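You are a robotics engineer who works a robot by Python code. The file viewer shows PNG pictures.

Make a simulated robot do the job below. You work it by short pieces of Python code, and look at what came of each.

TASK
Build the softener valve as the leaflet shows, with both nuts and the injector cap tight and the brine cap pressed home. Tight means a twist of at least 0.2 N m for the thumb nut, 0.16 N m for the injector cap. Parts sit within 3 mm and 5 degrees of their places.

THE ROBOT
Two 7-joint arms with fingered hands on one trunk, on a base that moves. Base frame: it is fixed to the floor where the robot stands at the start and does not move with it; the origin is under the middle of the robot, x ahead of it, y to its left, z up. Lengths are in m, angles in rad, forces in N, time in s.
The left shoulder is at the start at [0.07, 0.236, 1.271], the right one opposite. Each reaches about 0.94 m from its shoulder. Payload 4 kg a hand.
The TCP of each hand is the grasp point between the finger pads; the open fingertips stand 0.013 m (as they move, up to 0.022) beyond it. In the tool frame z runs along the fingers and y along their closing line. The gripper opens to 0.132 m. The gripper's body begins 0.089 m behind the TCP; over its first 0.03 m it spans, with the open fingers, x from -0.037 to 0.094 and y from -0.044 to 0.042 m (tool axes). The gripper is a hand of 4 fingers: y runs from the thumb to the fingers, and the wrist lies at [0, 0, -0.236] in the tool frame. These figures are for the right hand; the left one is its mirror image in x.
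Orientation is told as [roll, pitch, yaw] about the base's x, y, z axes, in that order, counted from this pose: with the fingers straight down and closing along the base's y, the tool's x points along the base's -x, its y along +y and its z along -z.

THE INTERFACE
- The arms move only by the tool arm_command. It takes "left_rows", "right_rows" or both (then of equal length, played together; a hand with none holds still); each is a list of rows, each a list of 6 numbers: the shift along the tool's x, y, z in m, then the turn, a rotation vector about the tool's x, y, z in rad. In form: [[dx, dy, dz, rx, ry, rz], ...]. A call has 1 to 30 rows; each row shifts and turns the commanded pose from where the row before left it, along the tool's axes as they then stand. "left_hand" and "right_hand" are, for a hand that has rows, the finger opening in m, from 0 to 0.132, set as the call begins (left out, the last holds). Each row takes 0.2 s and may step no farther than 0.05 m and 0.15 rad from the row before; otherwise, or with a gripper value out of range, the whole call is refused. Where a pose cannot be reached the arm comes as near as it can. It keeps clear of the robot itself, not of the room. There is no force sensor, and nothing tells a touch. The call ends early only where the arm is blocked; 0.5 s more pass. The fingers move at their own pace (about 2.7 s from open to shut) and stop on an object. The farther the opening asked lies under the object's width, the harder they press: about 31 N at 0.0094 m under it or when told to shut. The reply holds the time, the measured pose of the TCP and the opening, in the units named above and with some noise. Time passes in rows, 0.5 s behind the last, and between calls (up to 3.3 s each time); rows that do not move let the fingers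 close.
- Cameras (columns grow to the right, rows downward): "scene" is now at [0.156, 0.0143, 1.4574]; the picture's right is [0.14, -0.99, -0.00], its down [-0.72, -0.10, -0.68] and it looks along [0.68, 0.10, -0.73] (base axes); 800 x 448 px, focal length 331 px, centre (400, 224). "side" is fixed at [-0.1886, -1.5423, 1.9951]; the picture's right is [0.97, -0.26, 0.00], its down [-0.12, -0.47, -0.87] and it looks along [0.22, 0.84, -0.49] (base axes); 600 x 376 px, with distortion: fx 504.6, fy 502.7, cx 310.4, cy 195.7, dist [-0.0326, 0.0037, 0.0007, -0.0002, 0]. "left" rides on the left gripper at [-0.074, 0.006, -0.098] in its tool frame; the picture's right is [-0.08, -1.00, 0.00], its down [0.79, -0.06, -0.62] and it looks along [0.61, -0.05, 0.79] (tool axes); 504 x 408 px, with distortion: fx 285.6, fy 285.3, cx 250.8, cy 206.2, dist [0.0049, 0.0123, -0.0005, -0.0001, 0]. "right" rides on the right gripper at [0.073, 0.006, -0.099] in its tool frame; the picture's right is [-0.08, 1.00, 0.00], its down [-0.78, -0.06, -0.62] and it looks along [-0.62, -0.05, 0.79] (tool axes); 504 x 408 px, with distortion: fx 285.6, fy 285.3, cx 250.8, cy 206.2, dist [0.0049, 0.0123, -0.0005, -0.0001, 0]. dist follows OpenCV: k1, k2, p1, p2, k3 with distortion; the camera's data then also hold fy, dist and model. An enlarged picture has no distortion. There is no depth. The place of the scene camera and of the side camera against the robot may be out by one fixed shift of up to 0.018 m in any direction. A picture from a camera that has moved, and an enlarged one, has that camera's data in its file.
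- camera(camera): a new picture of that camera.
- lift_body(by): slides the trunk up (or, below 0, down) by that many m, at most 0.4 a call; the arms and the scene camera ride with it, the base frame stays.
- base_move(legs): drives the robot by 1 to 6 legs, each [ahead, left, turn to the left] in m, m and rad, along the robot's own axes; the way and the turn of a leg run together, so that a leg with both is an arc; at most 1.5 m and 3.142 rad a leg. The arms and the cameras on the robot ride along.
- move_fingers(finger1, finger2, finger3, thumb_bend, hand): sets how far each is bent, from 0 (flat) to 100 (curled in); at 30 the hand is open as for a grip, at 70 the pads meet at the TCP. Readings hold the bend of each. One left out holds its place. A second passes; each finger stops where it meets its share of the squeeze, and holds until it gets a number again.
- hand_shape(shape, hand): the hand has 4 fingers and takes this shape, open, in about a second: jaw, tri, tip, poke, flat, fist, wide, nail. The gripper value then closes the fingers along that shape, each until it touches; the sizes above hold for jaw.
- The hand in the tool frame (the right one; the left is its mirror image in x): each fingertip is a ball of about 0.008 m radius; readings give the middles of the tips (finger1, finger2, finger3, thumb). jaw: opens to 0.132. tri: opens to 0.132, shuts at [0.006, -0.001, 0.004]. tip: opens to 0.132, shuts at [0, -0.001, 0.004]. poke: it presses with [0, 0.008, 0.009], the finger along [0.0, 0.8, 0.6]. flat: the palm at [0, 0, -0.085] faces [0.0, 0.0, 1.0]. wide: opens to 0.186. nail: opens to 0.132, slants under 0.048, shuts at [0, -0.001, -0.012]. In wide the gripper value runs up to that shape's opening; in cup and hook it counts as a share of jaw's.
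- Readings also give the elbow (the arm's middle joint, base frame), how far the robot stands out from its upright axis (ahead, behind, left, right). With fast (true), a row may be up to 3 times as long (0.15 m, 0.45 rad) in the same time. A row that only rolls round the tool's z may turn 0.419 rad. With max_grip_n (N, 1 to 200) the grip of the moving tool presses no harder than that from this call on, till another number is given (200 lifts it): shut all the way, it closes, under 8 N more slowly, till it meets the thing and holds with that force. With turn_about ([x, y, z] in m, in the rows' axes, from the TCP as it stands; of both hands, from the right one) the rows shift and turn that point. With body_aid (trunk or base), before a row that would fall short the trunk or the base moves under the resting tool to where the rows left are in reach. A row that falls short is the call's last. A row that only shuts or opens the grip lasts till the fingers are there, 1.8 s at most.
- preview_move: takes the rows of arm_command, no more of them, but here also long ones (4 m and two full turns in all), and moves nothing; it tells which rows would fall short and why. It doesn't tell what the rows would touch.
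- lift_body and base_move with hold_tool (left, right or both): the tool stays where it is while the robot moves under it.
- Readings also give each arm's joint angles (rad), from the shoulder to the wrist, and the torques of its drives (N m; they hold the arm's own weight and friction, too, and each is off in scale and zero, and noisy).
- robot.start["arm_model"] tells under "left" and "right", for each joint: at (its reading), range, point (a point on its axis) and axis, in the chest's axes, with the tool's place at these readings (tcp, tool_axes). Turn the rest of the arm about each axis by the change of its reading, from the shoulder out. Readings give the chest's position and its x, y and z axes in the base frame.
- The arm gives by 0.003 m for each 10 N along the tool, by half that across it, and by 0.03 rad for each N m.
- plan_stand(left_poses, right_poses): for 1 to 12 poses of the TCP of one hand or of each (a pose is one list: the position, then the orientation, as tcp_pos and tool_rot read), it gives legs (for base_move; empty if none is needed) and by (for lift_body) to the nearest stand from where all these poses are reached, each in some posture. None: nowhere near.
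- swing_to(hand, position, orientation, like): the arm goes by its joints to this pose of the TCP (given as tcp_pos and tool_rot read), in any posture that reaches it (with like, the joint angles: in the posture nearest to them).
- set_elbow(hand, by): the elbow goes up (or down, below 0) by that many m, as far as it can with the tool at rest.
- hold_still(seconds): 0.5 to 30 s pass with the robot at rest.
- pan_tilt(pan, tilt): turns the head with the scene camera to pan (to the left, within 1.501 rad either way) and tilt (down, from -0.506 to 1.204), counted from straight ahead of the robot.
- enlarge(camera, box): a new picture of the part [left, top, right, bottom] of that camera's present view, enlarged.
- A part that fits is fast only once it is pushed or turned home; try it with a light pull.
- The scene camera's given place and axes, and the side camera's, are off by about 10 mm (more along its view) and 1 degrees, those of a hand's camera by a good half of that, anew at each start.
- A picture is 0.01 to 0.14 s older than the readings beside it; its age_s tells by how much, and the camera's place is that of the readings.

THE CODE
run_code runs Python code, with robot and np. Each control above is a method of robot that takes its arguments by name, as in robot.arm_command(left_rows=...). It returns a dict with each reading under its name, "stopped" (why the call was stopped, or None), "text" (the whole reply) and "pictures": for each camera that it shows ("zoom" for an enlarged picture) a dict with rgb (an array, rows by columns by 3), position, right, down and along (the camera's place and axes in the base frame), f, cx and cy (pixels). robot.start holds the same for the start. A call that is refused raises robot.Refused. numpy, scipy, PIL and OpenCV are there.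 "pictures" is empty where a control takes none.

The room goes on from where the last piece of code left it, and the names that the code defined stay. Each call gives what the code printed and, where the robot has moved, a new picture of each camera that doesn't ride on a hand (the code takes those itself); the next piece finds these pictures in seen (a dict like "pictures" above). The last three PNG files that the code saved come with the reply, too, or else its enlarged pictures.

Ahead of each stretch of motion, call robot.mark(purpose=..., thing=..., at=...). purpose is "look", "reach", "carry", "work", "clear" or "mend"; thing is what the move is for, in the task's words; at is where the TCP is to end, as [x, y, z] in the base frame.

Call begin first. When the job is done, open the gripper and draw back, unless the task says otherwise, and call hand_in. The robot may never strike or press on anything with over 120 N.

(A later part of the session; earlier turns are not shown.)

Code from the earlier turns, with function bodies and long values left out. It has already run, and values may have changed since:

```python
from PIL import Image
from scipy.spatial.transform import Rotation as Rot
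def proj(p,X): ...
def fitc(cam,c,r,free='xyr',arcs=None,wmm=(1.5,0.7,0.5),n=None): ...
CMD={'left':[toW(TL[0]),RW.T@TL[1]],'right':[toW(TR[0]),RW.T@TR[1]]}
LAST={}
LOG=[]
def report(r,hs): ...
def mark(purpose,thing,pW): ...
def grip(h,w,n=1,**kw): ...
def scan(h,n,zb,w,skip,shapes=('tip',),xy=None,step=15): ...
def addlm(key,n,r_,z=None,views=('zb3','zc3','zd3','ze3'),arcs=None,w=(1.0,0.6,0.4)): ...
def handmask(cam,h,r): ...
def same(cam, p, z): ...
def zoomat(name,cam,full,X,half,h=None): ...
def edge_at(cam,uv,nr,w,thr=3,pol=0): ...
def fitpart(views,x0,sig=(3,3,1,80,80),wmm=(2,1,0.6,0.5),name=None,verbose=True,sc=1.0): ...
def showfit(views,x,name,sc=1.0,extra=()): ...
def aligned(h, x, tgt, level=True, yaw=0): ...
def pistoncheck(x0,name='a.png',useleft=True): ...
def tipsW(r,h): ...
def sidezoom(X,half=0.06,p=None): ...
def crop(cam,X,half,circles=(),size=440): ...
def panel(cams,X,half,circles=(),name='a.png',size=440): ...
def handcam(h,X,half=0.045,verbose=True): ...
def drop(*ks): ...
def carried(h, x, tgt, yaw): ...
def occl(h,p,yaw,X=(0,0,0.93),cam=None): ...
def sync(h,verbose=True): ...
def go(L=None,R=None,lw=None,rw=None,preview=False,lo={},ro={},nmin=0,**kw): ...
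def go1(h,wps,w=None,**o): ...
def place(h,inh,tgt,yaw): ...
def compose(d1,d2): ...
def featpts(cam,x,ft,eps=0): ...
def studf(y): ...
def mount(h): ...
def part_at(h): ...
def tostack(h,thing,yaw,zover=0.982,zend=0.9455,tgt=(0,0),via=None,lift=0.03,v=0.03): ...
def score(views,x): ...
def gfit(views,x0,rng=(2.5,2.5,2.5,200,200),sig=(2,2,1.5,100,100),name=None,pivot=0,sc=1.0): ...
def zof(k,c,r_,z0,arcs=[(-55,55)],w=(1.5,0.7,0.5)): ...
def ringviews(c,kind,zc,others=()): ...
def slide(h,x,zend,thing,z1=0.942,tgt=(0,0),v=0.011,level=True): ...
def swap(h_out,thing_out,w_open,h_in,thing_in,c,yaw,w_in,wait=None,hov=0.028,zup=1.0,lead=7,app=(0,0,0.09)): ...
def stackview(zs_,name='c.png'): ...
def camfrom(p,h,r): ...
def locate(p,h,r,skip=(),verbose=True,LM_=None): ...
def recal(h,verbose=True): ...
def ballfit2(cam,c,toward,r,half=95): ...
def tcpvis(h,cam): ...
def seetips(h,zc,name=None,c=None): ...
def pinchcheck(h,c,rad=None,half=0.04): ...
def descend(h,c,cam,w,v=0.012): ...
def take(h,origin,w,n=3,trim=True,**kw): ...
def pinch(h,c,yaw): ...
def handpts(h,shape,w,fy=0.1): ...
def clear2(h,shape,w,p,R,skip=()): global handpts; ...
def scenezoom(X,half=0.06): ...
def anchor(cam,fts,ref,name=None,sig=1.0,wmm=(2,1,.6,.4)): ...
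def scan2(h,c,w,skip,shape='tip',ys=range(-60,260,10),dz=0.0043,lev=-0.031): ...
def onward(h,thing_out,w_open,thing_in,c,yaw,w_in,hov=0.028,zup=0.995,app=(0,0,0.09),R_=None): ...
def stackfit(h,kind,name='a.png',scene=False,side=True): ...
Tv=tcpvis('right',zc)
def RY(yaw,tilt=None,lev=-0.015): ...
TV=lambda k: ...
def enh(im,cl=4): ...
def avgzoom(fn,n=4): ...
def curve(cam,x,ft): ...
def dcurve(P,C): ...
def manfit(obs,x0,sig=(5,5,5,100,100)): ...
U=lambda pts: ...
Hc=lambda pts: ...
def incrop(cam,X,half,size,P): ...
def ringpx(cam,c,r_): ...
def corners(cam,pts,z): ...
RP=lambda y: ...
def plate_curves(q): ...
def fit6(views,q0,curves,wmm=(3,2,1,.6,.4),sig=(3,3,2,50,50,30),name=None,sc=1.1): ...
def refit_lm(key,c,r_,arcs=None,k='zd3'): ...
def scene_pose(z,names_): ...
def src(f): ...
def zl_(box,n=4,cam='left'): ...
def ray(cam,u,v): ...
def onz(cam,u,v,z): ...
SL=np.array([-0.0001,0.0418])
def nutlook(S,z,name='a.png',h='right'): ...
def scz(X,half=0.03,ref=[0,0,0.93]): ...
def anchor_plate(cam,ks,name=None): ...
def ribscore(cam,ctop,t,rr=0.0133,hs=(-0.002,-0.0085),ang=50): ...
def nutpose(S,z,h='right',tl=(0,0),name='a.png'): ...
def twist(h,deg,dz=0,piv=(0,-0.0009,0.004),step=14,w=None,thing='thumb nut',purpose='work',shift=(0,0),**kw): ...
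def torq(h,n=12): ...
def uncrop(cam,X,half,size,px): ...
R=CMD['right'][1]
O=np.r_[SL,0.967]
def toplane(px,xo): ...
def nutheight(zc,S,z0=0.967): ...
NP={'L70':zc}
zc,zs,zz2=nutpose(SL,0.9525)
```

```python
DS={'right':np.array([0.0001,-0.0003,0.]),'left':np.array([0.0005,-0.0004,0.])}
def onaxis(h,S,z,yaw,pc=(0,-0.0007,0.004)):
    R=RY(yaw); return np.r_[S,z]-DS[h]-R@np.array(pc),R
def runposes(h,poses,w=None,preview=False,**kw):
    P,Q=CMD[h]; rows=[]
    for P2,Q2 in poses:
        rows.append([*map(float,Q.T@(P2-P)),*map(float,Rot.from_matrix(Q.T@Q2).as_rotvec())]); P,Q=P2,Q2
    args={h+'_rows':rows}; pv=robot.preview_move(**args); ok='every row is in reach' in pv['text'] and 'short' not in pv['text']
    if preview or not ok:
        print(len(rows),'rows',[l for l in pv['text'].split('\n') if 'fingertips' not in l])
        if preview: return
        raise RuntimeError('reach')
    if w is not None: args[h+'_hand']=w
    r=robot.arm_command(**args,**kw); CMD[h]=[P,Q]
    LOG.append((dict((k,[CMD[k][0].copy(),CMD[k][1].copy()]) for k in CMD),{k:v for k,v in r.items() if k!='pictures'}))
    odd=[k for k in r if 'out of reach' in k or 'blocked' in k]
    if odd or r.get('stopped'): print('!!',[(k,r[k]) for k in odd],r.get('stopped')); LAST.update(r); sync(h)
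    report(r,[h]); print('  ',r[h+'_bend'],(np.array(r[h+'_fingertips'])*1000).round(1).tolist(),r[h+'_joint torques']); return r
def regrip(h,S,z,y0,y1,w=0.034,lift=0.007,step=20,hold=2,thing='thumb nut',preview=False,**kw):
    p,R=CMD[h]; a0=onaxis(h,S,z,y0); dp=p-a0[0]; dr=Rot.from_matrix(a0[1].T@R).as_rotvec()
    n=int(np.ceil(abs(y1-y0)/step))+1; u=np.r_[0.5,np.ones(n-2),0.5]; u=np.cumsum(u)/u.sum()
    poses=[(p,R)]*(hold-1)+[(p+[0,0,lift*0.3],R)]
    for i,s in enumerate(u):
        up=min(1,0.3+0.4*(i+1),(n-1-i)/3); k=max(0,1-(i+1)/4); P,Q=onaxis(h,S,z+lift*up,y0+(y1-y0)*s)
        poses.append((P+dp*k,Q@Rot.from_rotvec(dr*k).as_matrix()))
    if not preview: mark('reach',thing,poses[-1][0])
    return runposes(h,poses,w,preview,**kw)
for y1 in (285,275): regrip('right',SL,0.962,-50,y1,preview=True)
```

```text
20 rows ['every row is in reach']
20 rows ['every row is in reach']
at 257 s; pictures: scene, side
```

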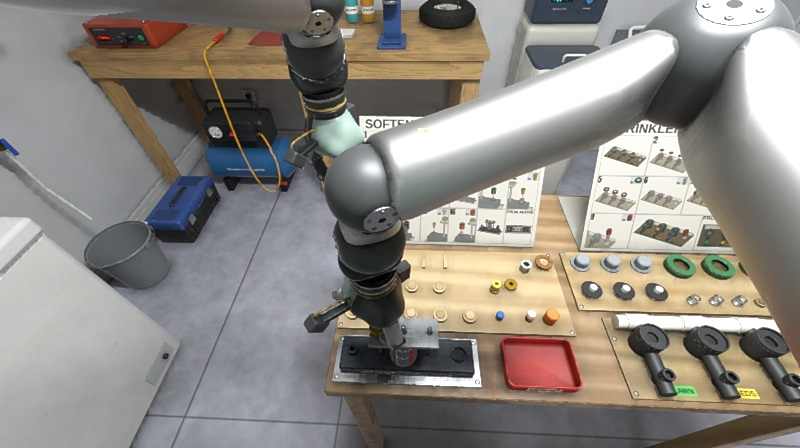

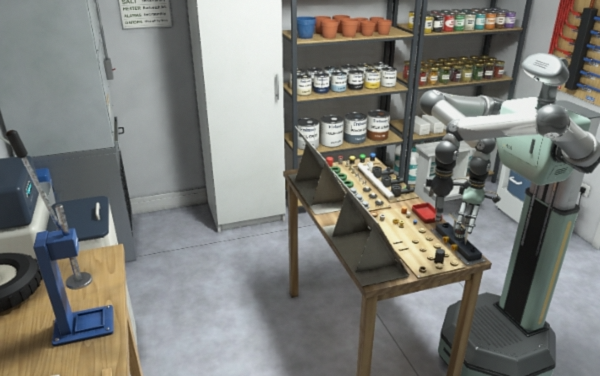

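```python
r=regrip('right',SL,0.962,-50,280)
zc=handcam('right',np.r_[SL,0.962],0.035); nutheight(zc,SL,0.9667)
Tv=tcpvis('right',zc); print('pinch off',(Tv[1].T@(Tv[0]+Tv[1]@np.array([0,-0.0007,0.004])-np.r_[SL,0.962])*1000).round(1))
panel([zc,sidezoom(np.r_[SL,0.962],0.05)],np.r_[SL,0.962],0.035,[([*SL,0.9668],0.0132)],'a.png',600)
```

```text
Traceback (most recent call last):
  File "code131", line 2, in <module>
    r=regrip('right',SL,0.962,-50,280)
  File "code130", line 28, in regrip
    return runposes(h,poses,w,preview,**kw)
  File "code130", line 15, in runposes
    r=robot.arm_command(**args,**kw); CMD[h]=[P,Q]
Refused: row 3 steps farther than a row can; nothing moved
at 257 s; pictures: scene, side
```

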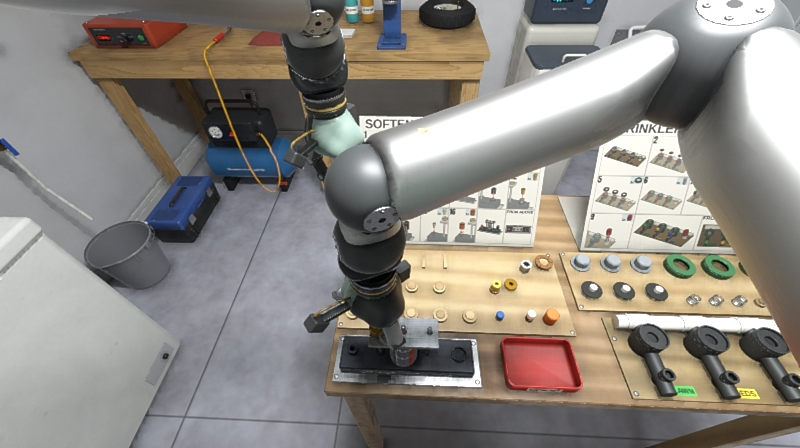

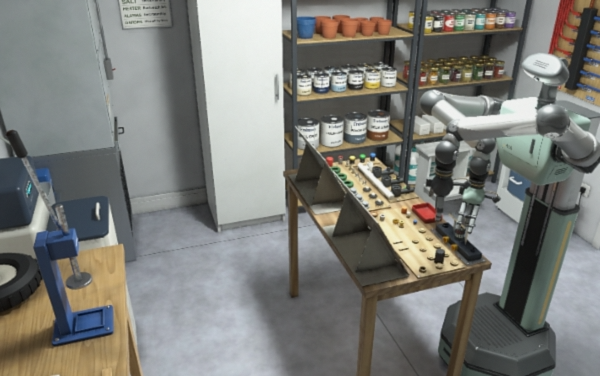

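```python
def regrip(h,S,z,y0,y1,w=0.034,lift=0.007,step=20,hold=2,thing='thumb nut',preview=False,**kw):
    p,R=CMD[h]; a0=onaxis(h,S,z,y0); dp=p-a0[0]; dr=Rot.from_matrix(a0[1].T@R).as_rotvec(); sg=np.sign(y1-y0)
    def at(y,up,k):
        P,Q=onaxis(h,S,z+lift*up,y); return (P+dp*k,Q@Rot.from_rotvec(dr*k).as_matrix())
    poses=[(p,R)]*(hold-1)+[at(y0,0.2,1),at(y0+sg*5,0.6,0.5),at(y0+sg*13,1,0)]
    a,b=y0+sg*13,y1-sg*17; n=int(np.ceil(abs(b-a)/step))
    poses+=[at(a+(b-a)*(i+1)/n,1,0) for i in range(n)]+[at(y1-sg*9,0.7,0),at(y1-sg*3,0.3,0),at(y1,0,0)]
    if not preview: mark('reach',thing,poses[-1][0])
    return runposes(h,poses,w,preview,**kw)
r=regrip('right',SL,0.962,-50,280)
def gripcheck(h,S,zc_,zt):
    zc=handcam(h,np.r_[S,zc_],0.035); nutheight(zc,S,zt)
    Tv=tcpvis(h,zc); print('pinch off',(Tv[1].T@(Tv[0]+Tv[1]@np.array([0,-0.0007,0.004])-np.r_[S,zc_])*1000).round(1))
    panel([zc,sidezoom(np.r_[S,zc_],0.05)],np.r_[S,zc_],0.035,[([*S,zt],0.0132)],'a.png',600); return zc
zc=gripcheck('right',SL,0.962,0.9668)
```

```text
t262.3 right W [  0.2  43.  966.4] yaw -80.0 err [-0.2  0.8  0.4] [-5.  3.  0.] w 34.0 q [ 2.33 -0.2  -2.24  2.01 -0.56  0.37 -2.69] zc 1.2715
   [1.0, 60.0, 1.0, 59.0] [[23.5, 102.3, -12.0], [0.6, 24.9, 4.6], [-22.7, 103.6, -12.3], [0.3, -27.4, 3.1]] [14.24, 8.37, 4.23, -3.43, -0.04, -0.08, 0.25]
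locate right d [-1.  -0.2  0.9 -0.2  1.2  2.4] n 7 res 0.76 []
stud [  0.01  41.96 966.4    2.99] 0.011 hole [ -0.01  41.96 967.44   4.92] 0.022 nut top 967.44 rim [ -0.01  41.83 967.44  12.96] 967.61
pinch off [-0.4  0.6  0.1]
at 262 s; pictures: scene, side, a.png
```

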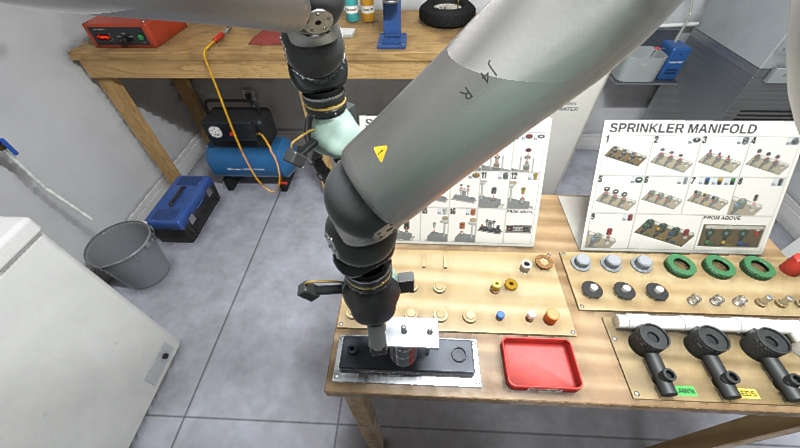

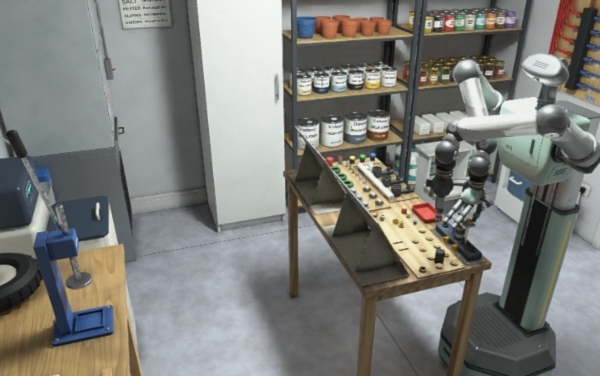

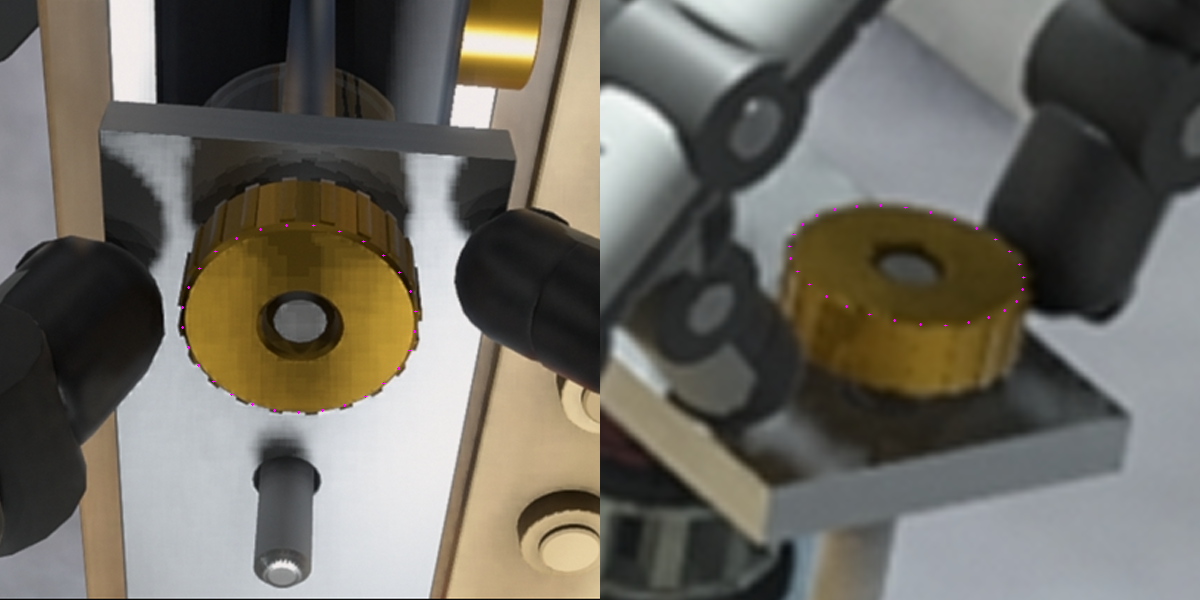

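```python
mark('work','thumb nut',CMD['right'][0])
r=robot.move_fingers(finger2=67,thumb_bend=67,hand='right'); report(r,['right']); print(r['right_bend'],(np.array(r['right_fingertips'])*1000).round(1).tolist(),r['right_joint torques'],r.get('right_shape'))
zc=gripcheck('right',SL,0.962,0.9674)
```

```text
t263.7 right W [ -2.7  40.9 966.5] yaw -79.9 err [-3.1 -1.3  0.5] [1. 3. 1.] w 108.5 q [ 2.33 -0.2  -2.24  2.02 -0.55  0.36 -2.69] zc 1.2714
[1.0, 62.0, 1.0, 66.0] [[23.5, 102.3, -12.0], [-0.3, 21.6, 6.9], [-22.7, 103.6, -12.3], [-0.2, -17.7, 4.5]] [16.45, 9.57, 3.02, -6.17, -1.08, -1.47, 0.26] fingers
locate right d [-1.  -1.2 -0.1  0.   1.8  1.7] n 6 res 0.61 ['stem']
stud [ -0.08  41.89 966.4    2.99] 0.015 hole [ -0.08  41.89 967.42   4.91] 0.019 nut top 967.42 rim [ -0.07  41.78 967.42  12.95] 967.57
pinch off [-0.5 -2.4 -0.2]
at 264 s; pictures: scene, side, a.png
```

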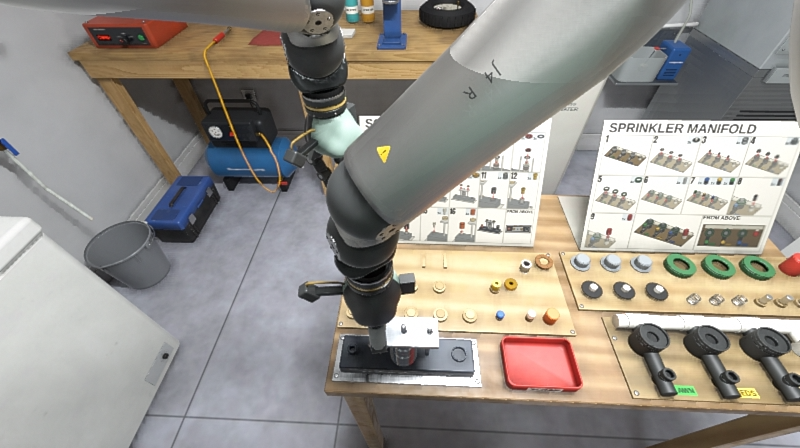

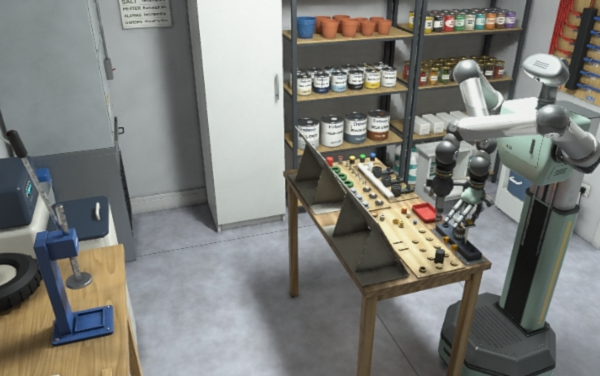

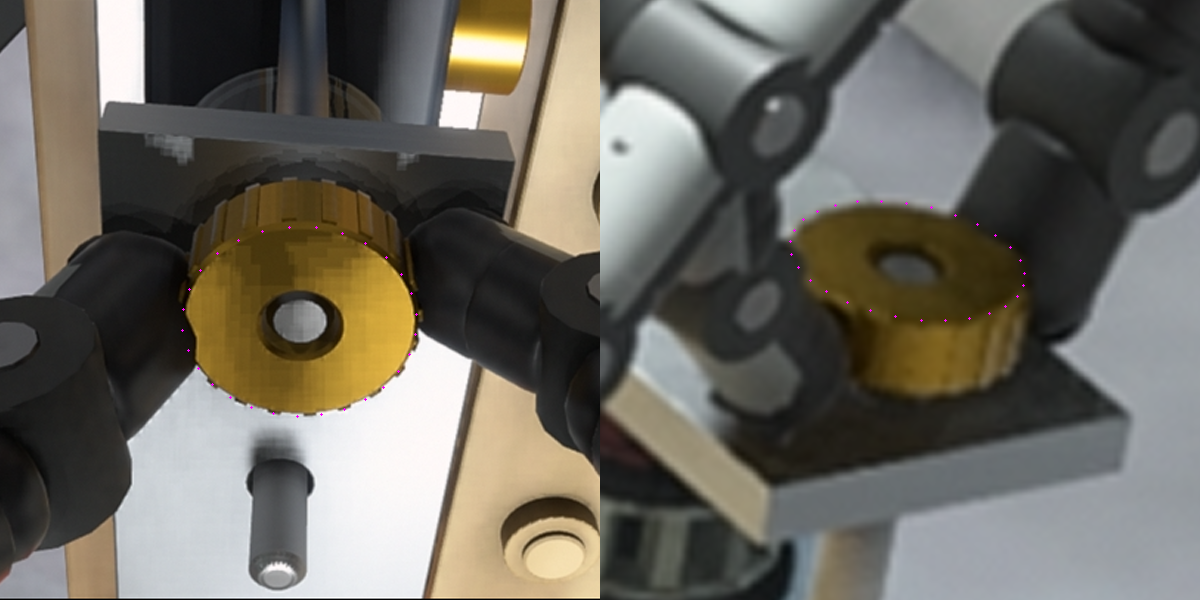

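```python
r=grip('right',0.0235,n=3,max_grip_n=7); print(r['right_shape'],r['right_joint torques'])
zc=gripcheck('right',SL,0.962,0.9674)
```

```text
t265.2 right W [  0.1  42.  966.3] yaw -80.1 err [-0.3 -0.2  0.3] [ 2. -3. -2.] w 23.8 q [ 2.33 -0.2  -2.24  2.02 -0.56  0.36 -2.69] zc 1.2713
  tips [[23.5, 102.3, -12.0], [-0.2, 24.9, 7.2], [-22.7, 103.6, -12.3], [-0.7, -23.3, 3.4]] [1.0, 59.0, 1.0, 62.0]
tip [14.63, 8.67, 4.09, -3.69, -0.18, -0.23, 0.24]
locate right d [-0.6 -0.2 -0.3  2.   2.   1.2] n 6 res 0.62 ['stem']
stud [ -0.15  41.97 966.4    3.  ] 0.012 hole [ -0.15  41.97 967.45   4.92] 0.019 nut top 967.45 rim [ -0.15  41.84 967.45  12.97] 967.63
pinch off [-0.4  0.9 -0.5]
at 265 s; pictures: scene, side, a.png
```

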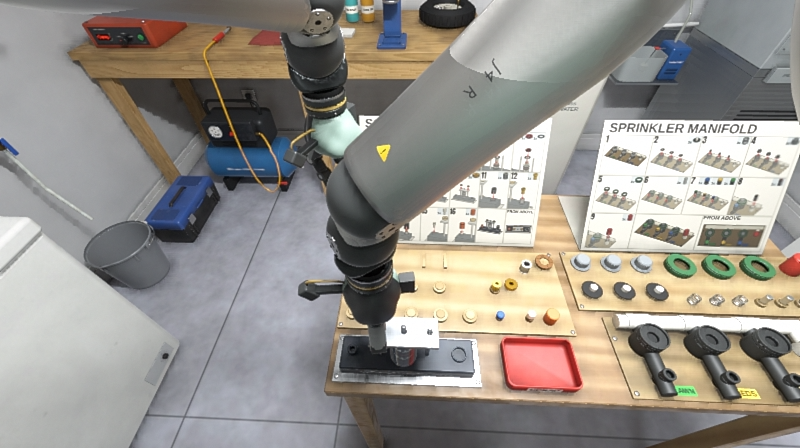

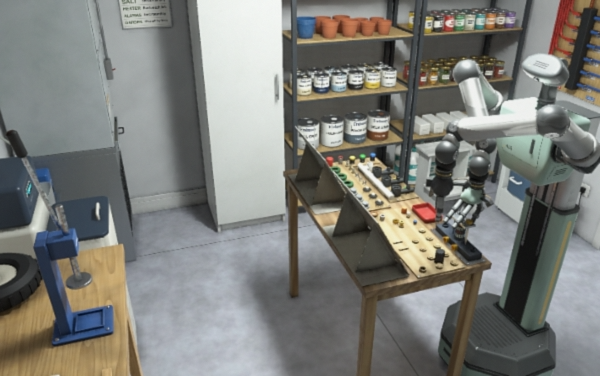

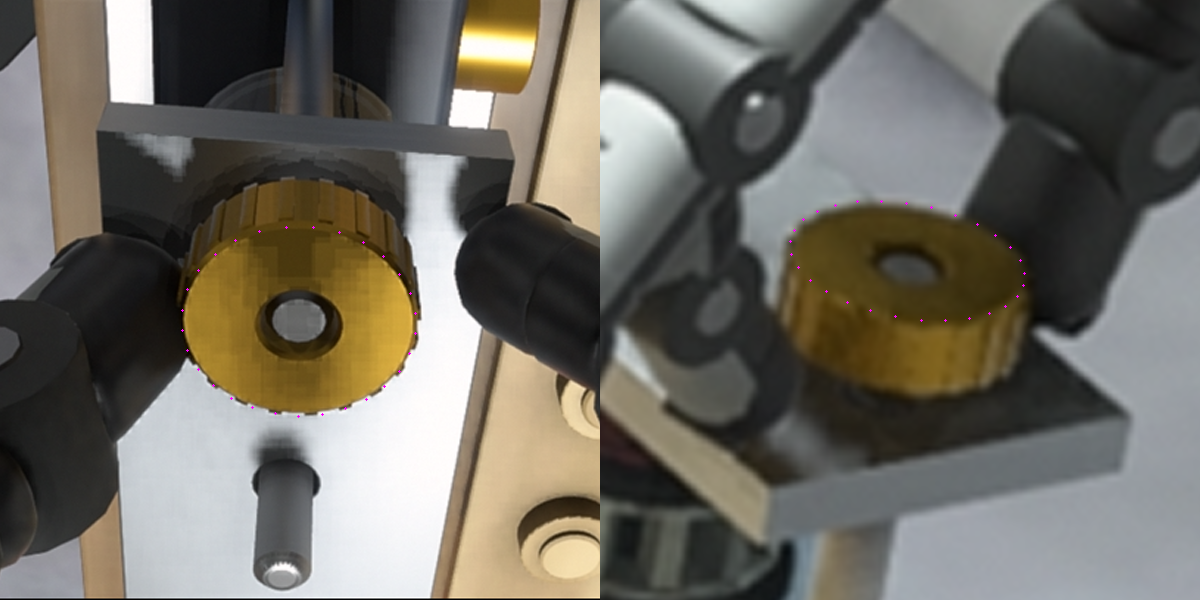

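```python
p,R=CMD['right']
r=runposes('right',[(p+[0,0,0.0015],R)]*4,0.020); print(r['right_shape'])
zc=gripcheck('right',SL,0.9635,0.9674)
```

```text
t266.5 right W [  1.   43.1 967.5] yaw -80.1 err [ 0.6  0.8 -0. ] [ 1. -1. -2.] w 23.1 q [ 2.33 -0.2  -2.24  2.02 -0.56  0.36 -2.69] zc 1.2713
   [18.0, 64.0, 15.0, 63.0] [[22.3, 86.7, 0.2], [0.2, 18.0, 4.4], [-23.7, 88.2, -0.6], [0.0, -20.7, 3.9]] [14.55, 8.81, 4.23, -4.0, -0.3, -0.2, 0.22]
tip
locate right d [-1.9  0.   0.7  0.4  2.1 -1.4] n 7 res 1.09 ['g2p']
stud [ -0.13  42.17 966.4    3.  ] 0.01 hole [ -0.14  42.17 967.46   4.92] 0.016 nut top 967.46 rim [ -0.12  42.02 967.46  12.98] 967.66
pinch off [-0.4  0.7  0.2]
at 266 s; pictures: scene, side, a.png
```

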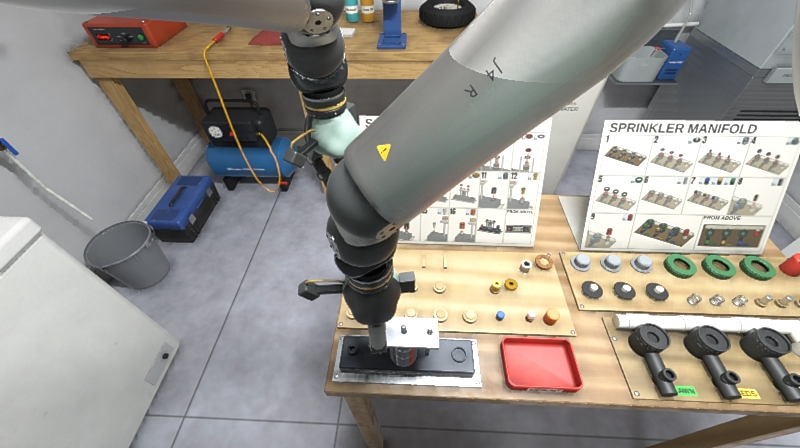

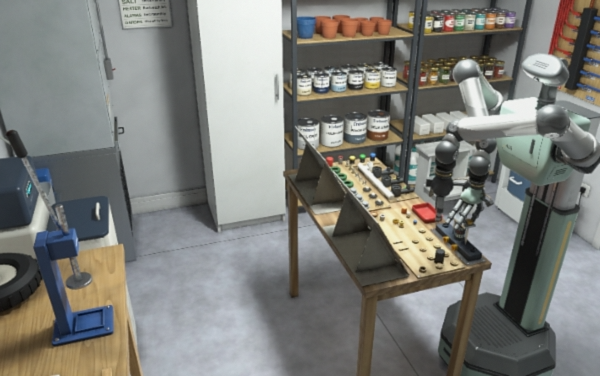

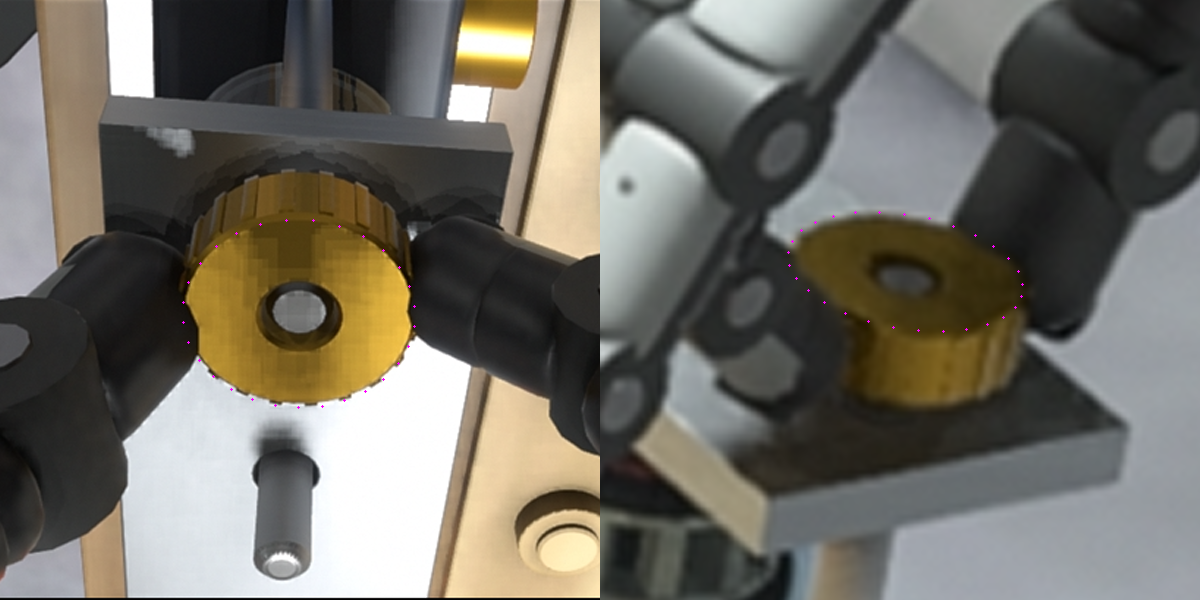

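```python
def spare(h,v=0):
    r=robot.move_fingers(finger1=v,finger3=v,hand=h); report(r,[h]); print('  ',r[h+'_bend'],(np.array(r[h+'_fingertips'])*1000).round(1).tolist(),r[h+'_joint torques']); return r
r=spare('right')
zc=gripcheck('right',SL,0.9635,0.9674)
```

```text
t267.4 right W [  1.   43.1 967.5] yaw -80.1 err [ 0.6  0.8 -0. ] [ 2. -3. -2.] w 102.5 q [ 2.33 -0.2  -2.24  2.02 -0.56  0.36 -2.69] zc 1.2713
   [10.0, 64.0, 8.0, 63.0] [[23.6, 92.9, -4.4], [0.2, 18.0, 4.4], [-23.0, 94.7, -5.7], [0.2, -22.7, 4.1]] [14.97, 8.82, 4.51, -3.69, -0.3, -0.22, 0.22]
locate right d [-1.7  0.4  0.6  1.8  1.1  1. ] n 6 res 0.66 ['stem']
stud [ -0.07  42.03 966.4    2.99] 0.014 hole [ -0.08  42.03 967.45   4.92] 0.017 nut top 967.45 rim [ -0.08  41.89 967.45  12.99] 967.64
pinch off [-0.4  0.7  0.1]
at 267 s; pictures: scene, side, a.png
```

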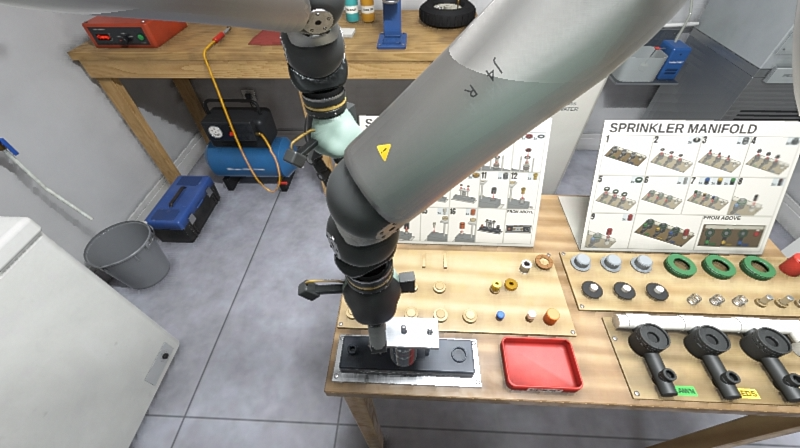

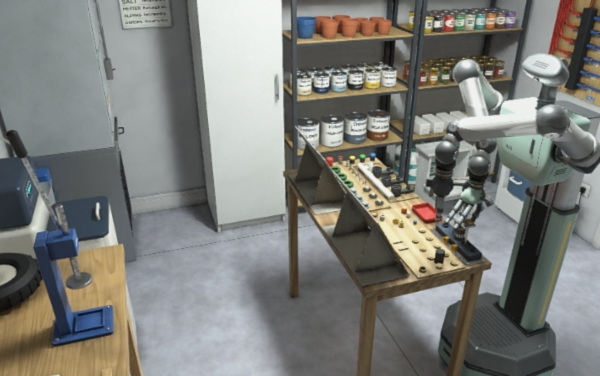

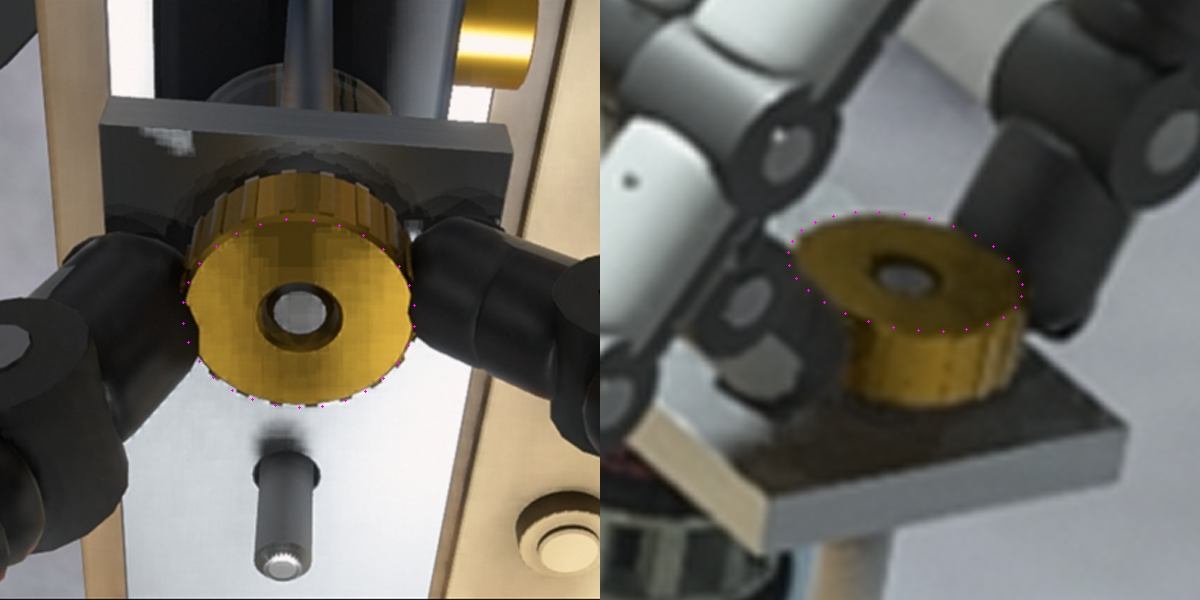

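```python
r=twist('right',-330,-0.0014,step=14)
zc=gripcheck('right',SL,0.962,0.966)
```

```text
t272.7 right W [ -0.3  42.9 966.1] yaw -50.2 err [-0.6  0.2 -0. ] [-1.  2. -4.] w 102.0 q [ 1.87  0.02 -1.82  1.96 -1.23  0.17  2.86] zc 1.2714
   [10.0, 64.0, 7.0, 63.0] [[23.6, 92.9, -4.4], [0.2, 18.0, 4.4], [-22.9, 95.7, -7.0], [-0.8, -21.2, 4.6]] [15.63, 3.4, 8.11, -1.03, -0.16, 0.25, 0.31]
locate right d [-1.  -1.1  0.6 -1.6  0.4 -1.2] n 12 res 1.55 ['e3', 'g1p', 'g4p', 'stem']
stud [ -0.12  41.89 966.4    2.99] 0.014 hole [ -0.1   41.9  966.32   4.89] 0.016 nut top 966.32 rim [ -0.21  41.88 966.32  12.81] 966.27
pinch off [-0.4  0.2  0.6]
at 273 s; pictures: scene, side, a.png
```

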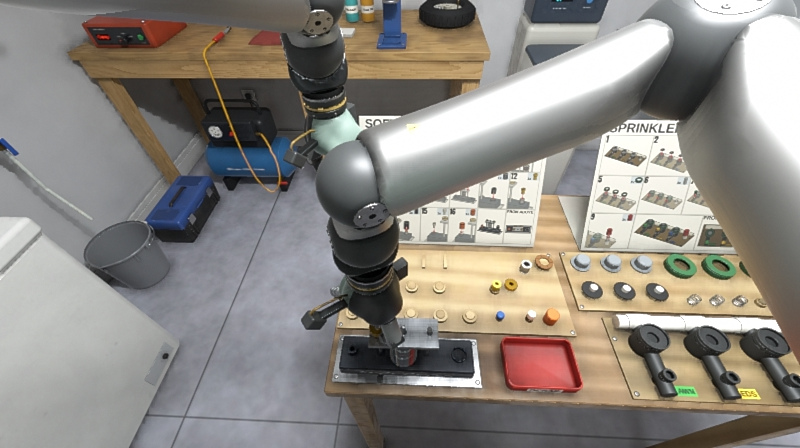

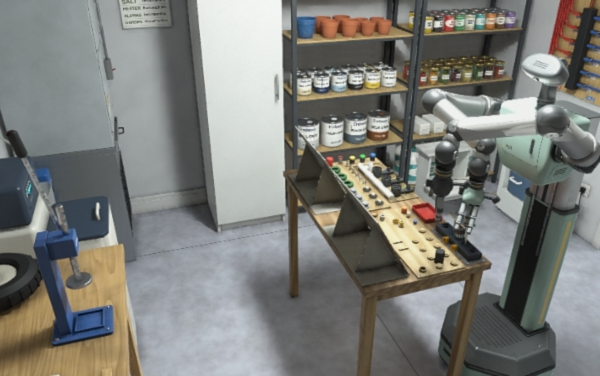

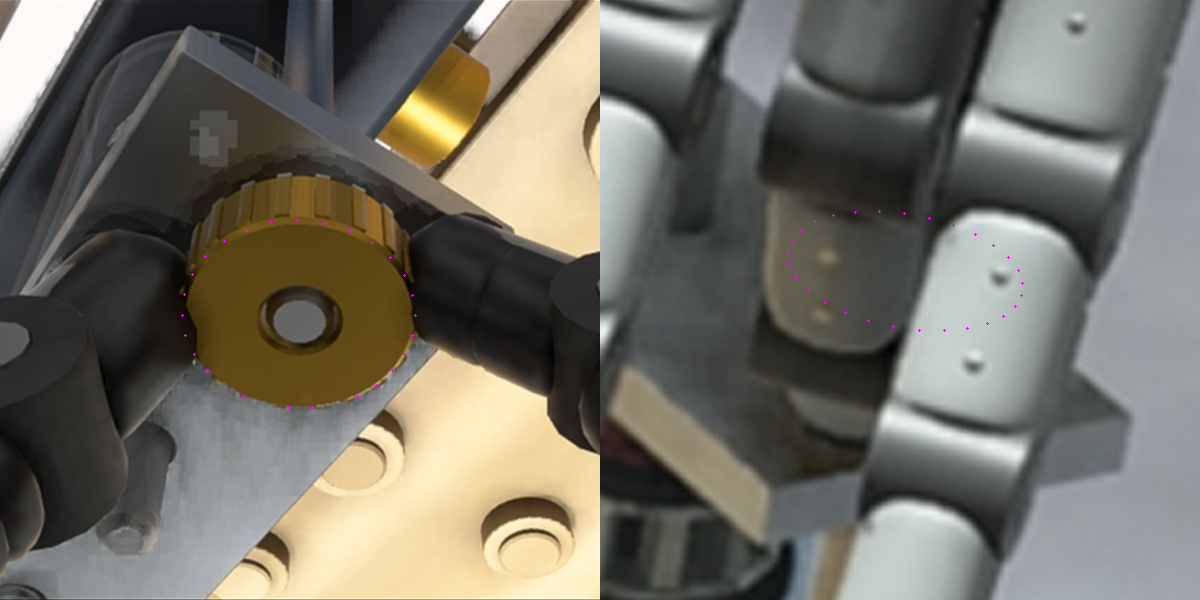

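```python
r=regrip('right',SL,0.9623,-50,280,max_grip_n=10)
mark('work','thumb nut',CMD['right'][0])
r=grip('right',0.021,n=3)
r=spare('right')
zc=gripcheck('right',SL,0.9623,0.9663)
```

```text
t278.4 right W [ -0.1  42.9 966.1] yaw -79.7 err [-0.6  0.7 -0.2] [4. 2. 5.] w 33.4 q [ 2.33 -0.2  -2.24  2.02 -0.56  0.36 -2.7 ] zc 1.2706
   [4.0, 60.0, 1.0, 60.0] [[23.1, 99.5, -9.6], [-0.4, 24.9, 5.2], [-23.9, 102.8, -11.7], [-0.1, -27.1, 4.4]] [14.39, 8.57, 4.86, -2.89, -0.18, -0.06, 0.24]
t279.9 right W [ -0.5  43.  966. ] yaw -79.9 err [-1.   0.8 -0.3] [3. 2. 2.] w 23.7 q [ 2.33 -0.2  -2.24  2.02 -0.56  0.36 -2.7 ] zc 1.2706
  tips [[22.9, 86.9, 0.4], [-0.2, 18.2, 5.6], [-23.5, 88.5, -0.8], [0.5, -21.1, 2.7]] [18.0, 64.0, 16.0, 63.0]
t280.8 right W [ -0.5  43.  966. ] yaw -79.9 err [-1.   0.8 -0.3] [3. 2. 2.] w 103.8 q [ 2.33 -0.2  -2.24  2.02 -0.56  0.36 -2.7 ] zc 1.2706
   [9.0, 64.0, 12.0, 63.0] [[23.1, 94.9, -7.6], [-0.2, 18.2, 5.6], [-22.9, 91.4, -3.0], [0.5, -21.1, 2.7]] [14.45, 8.25, 4.67, -3.65, -0.08, 0.0, 0.23]
locate right d [-1.1 -0.5  1.1  0.2  2.4 -0.8] n 7 res 0.86 []
stud [ -0.15  42.   966.4    2.98] 0.012 hole [ -0.16  42.   966.29   4.9 ] 0.013 nut top 966.29 rim [ -0.14  41.87 966.29  12.92] 966.48
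pinch off [-0.1 -0.   1.2]
at 281 s; pictures: scene, side, a.png
```

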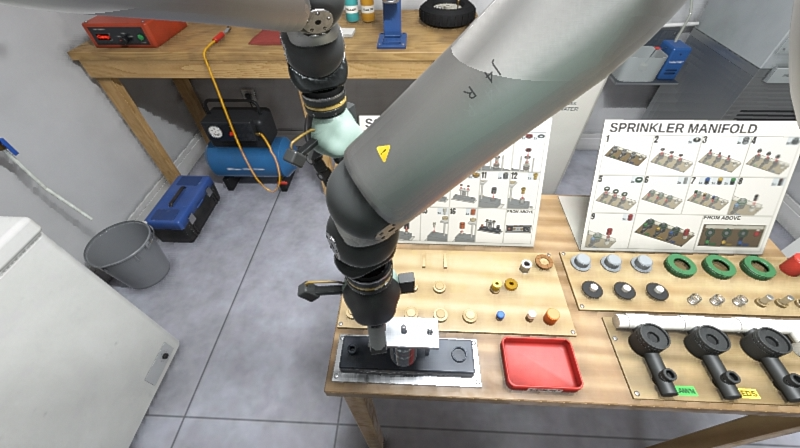

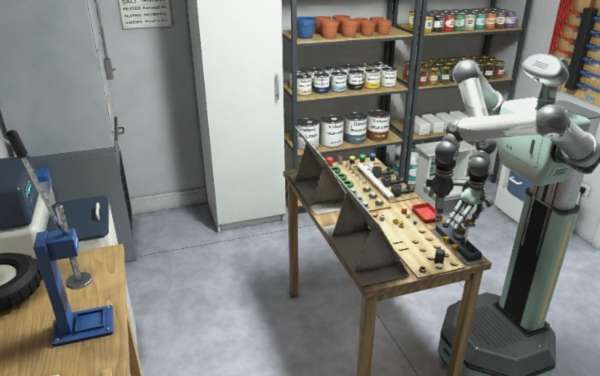

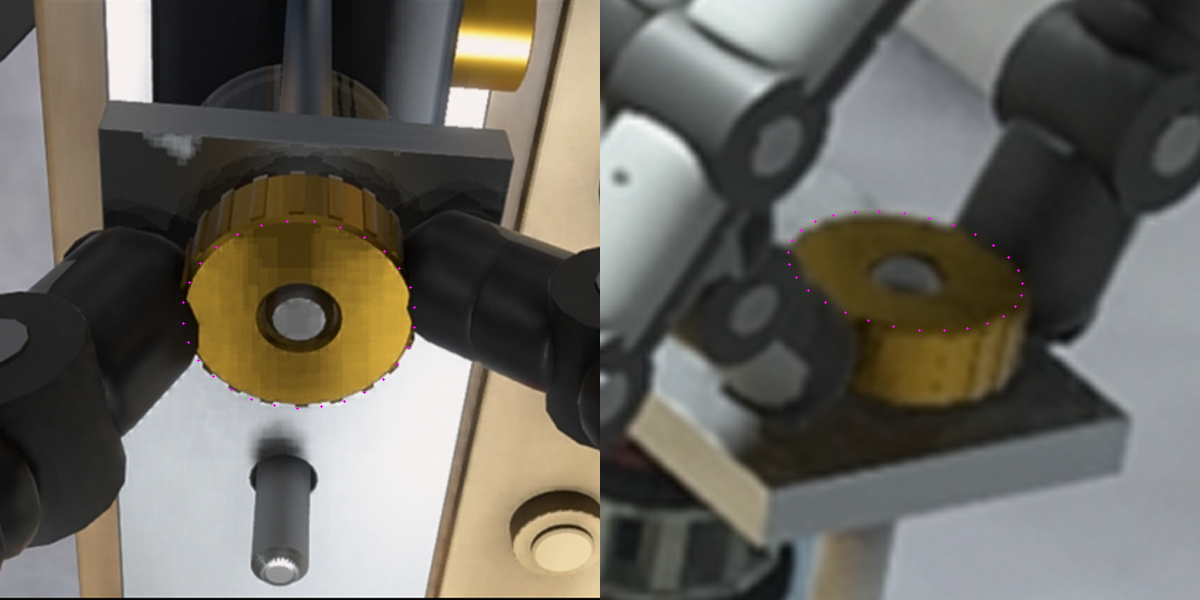

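```python
def screw(h,deg,dz,dlev=0,piv=(0,-0.0007,0.004),step=14,thing='thumb nut',w=None,hold=0,**kw):
    p,R=CMD[h]; c=p+R@np.array(piv); sg=np.sign(deg); A=[0]*hold+[sg*4,sg*12]; n=int(np.ceil((abs(deg)-12)/step)); A+=[sg*12+(deg-sg*12)*(i+1)/n for i in range(n)]
    poses=[]
    for i,a in enumerate(A):
        k=np.clip((i-hold+1)/2,0,1); Q=Rot.from_euler('z',np.radians(a)).as_matrix()@R@Rot.from_euler('x',dlev*k).as_matrix()
        poses.append((c+[0,0,dz*a/deg]-Q@np.array(piv),Q))
    mark('work',thing,poses[-1][0]); return runposes(h,poses,w,**kw)
R=CMD['right'][1]; print(R[2,1],(R@Rot.from_euler('x',-0.05).as_matrix())[2,1],RY(0,lev=-0.065)[2,1])
r=screw('right',-330,-0.0008,dlev=-0.05)
zc=gripcheck('right',SL,0.9615,0.9652)
```

```text
0.014999437506328091 0.06495423883478262 0.0649542388347826
t286.2 right W [ -0.7  42.7 965.6] yaw -50.1 err [-0.9  0.3  0.1] [-4. -0. -1.] w 106.3 q [ 1.87  0.04 -1.82  2.01 -1.22  0.11  2.89] zc 1.2701
   [7.0, 64.0, 11.0, 63.0] [[22.8, 98.4, -8.5], [-0.2, 18.2, 5.6], [-22.8, 93.1, -3.9], [0.5, -21.1, 2.7]] [16.69, 3.94, 8.4, -1.77, -0.36, -0.32, 0.22]
locate right d [-1.2 -0.8  0.2 -1.3  1.7  2.3] n 11 res 1.28 ['e3', 'g4p', 'stem']
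stud [ -0.08  41.75 966.4    3.  ] 0.014 hole [ -0.03  41.78 965.83   4.5 ] 0.056 nut top 965.83 rim [ -0.39  42.11 965.83  12.79] 965.17
pinch off [-0.2 -0.1  0.2]
at 286 s; pictures: scene, side, a.png
```

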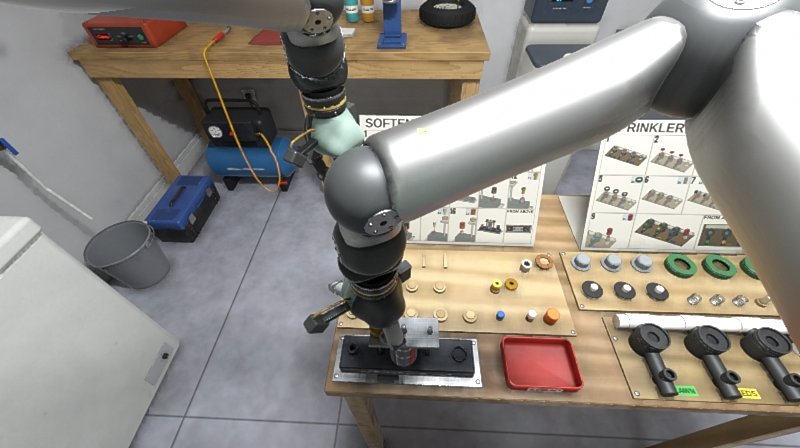

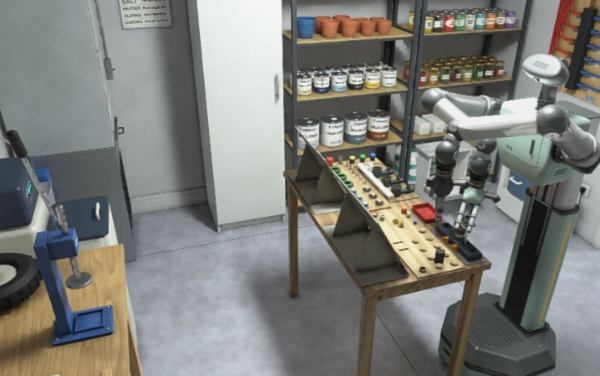

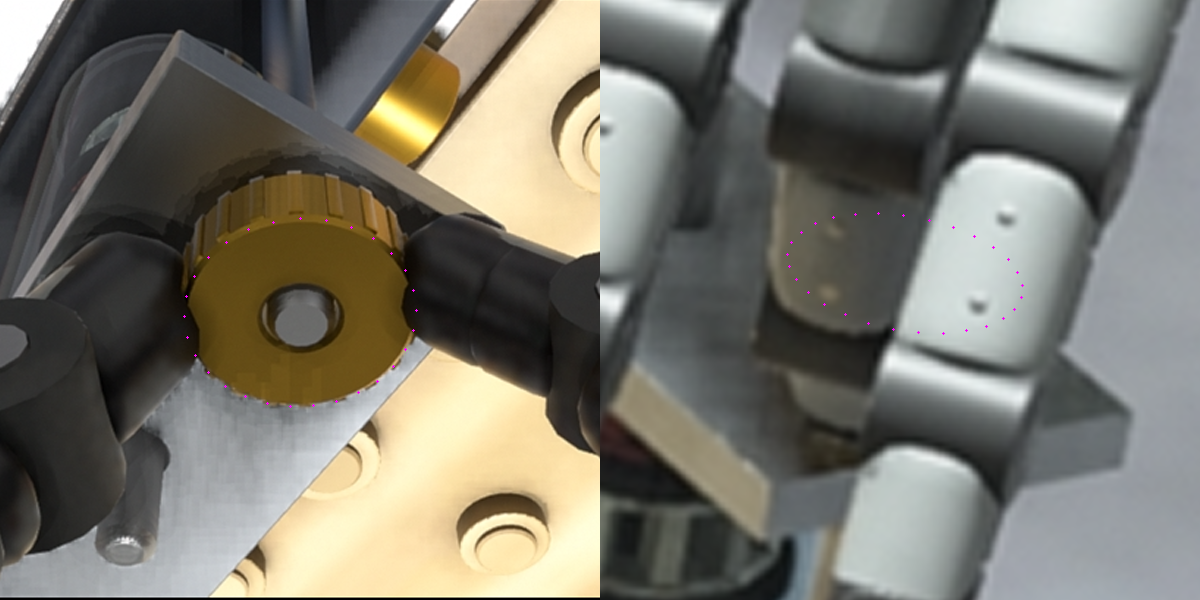

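```python
LEVS=-0.065
def onaxis(h,S,z,yaw,pc=(0,-0.0007,0.004)):
    R=RY(yaw,lev=LEVS); return np.r_[S,z]-DS[h]-R@np.array(pc),R
r=regrip('right',SL,0.9615,-50,280)
mark('work','thumb nut',CMD['right'][0])
r=grip('right',0.021,n=3)
r=spare('right')
assert max(r['right_bend'][0],r['right_bend'][2])<=13
r=screw('right',-330,-0.0008)
zc=gripcheck('right',SL,0.9607,0.964)
```

```text
t291.8 right W [  0.6  41.7 967. ] yaw -79.8 err [ 0.4 -0.5  1.5] [-4.  1.  3.] w 33.3 q [ 2.3  -0.18 -2.19  2.05 -0.64  0.29 -2.69] zc 1.2715
   [2.0, 60.0, 2.0, 60.0] [[22.8, 102.3, -12.1], [0.2, 24.7, 4.7], [-22.8, 102.4, -11.7], [-0.2, -26.2, 3.0]] [14.4, 7.46, 4.89, -3.16, -0.09, -0.04, 0.2]
t293.5 right W [  0.5  41.7 966.9] yaw -79.9 err [ 0.3 -0.5  1.4] [-4.  1.  1.] w 22.4 q [ 2.3  -0.18 -2.19  2.05 -0.64  0.29 -2.69] zc 1.2715
  tips [[22.6, 85.9, 1.6], [-0.2, 18.2, 4.5], [-23.5, 86.0, -0.3], [0.2, -21.4, 3.2]] [19.0, 64.0, 18.0, 63.0]
t294.4 right W [  0.6  41.7 967. ] yaw -79.9 err [ 0.4 -0.5  1.5] [-4.  1.  1.] w 100.9 q [ 2.3  -0.18 -2.19  2.05 -0.64  0.29 -2.69] zc 1.2715
   [11.0, 64.0, 13.0, 63.0] [[23.3, 92.1, -2.8], [-0.2, 18.2, 4.5], [-23.1, 90.5, -1.9], [0.2, -21.4, 3.2]] [13.45, 7.57, 4.95, -2.83, -0.1, -0.01, 0.25]
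t299.9 right W [ -0.8  42.4 965.9] yaw -49.9 err [-0.9  0.   1.2] [-2. -3.  1.] w 99.7 q [ 1.88  0.04 -1.82  2.01 -1.21  0.11  2.89] zc 1.2698
   [12.0, 64.0, 10.0, 62.0] [[23.4, 90.0, -2.9], [-0.3, 19.0, 5.5], [-23.2, 94.1, -5.1], [0.2, -21.4, 3.2]] [15.55, 3.28, 8.07, -0.19, 0.05, 0.28, 0.19]
locate right d [-0.8 -0.9  0.7 -0.5 -0.6 -1. ] n 11 res 1.29 ['e3', 'g1p', 'g4p', 'stem']
stud [ -0.13  41.75 966.4    2.96] 0.022 hole [ -0.09  41.78 964.33   4.26] 0.09 nut top 964.33 rim [ -0.31  41.93 964.33  12.79] 963.99
pinch off [-0.6 -0.1 -0.4]
at 300 s; pictures: scene, side, a.png
```

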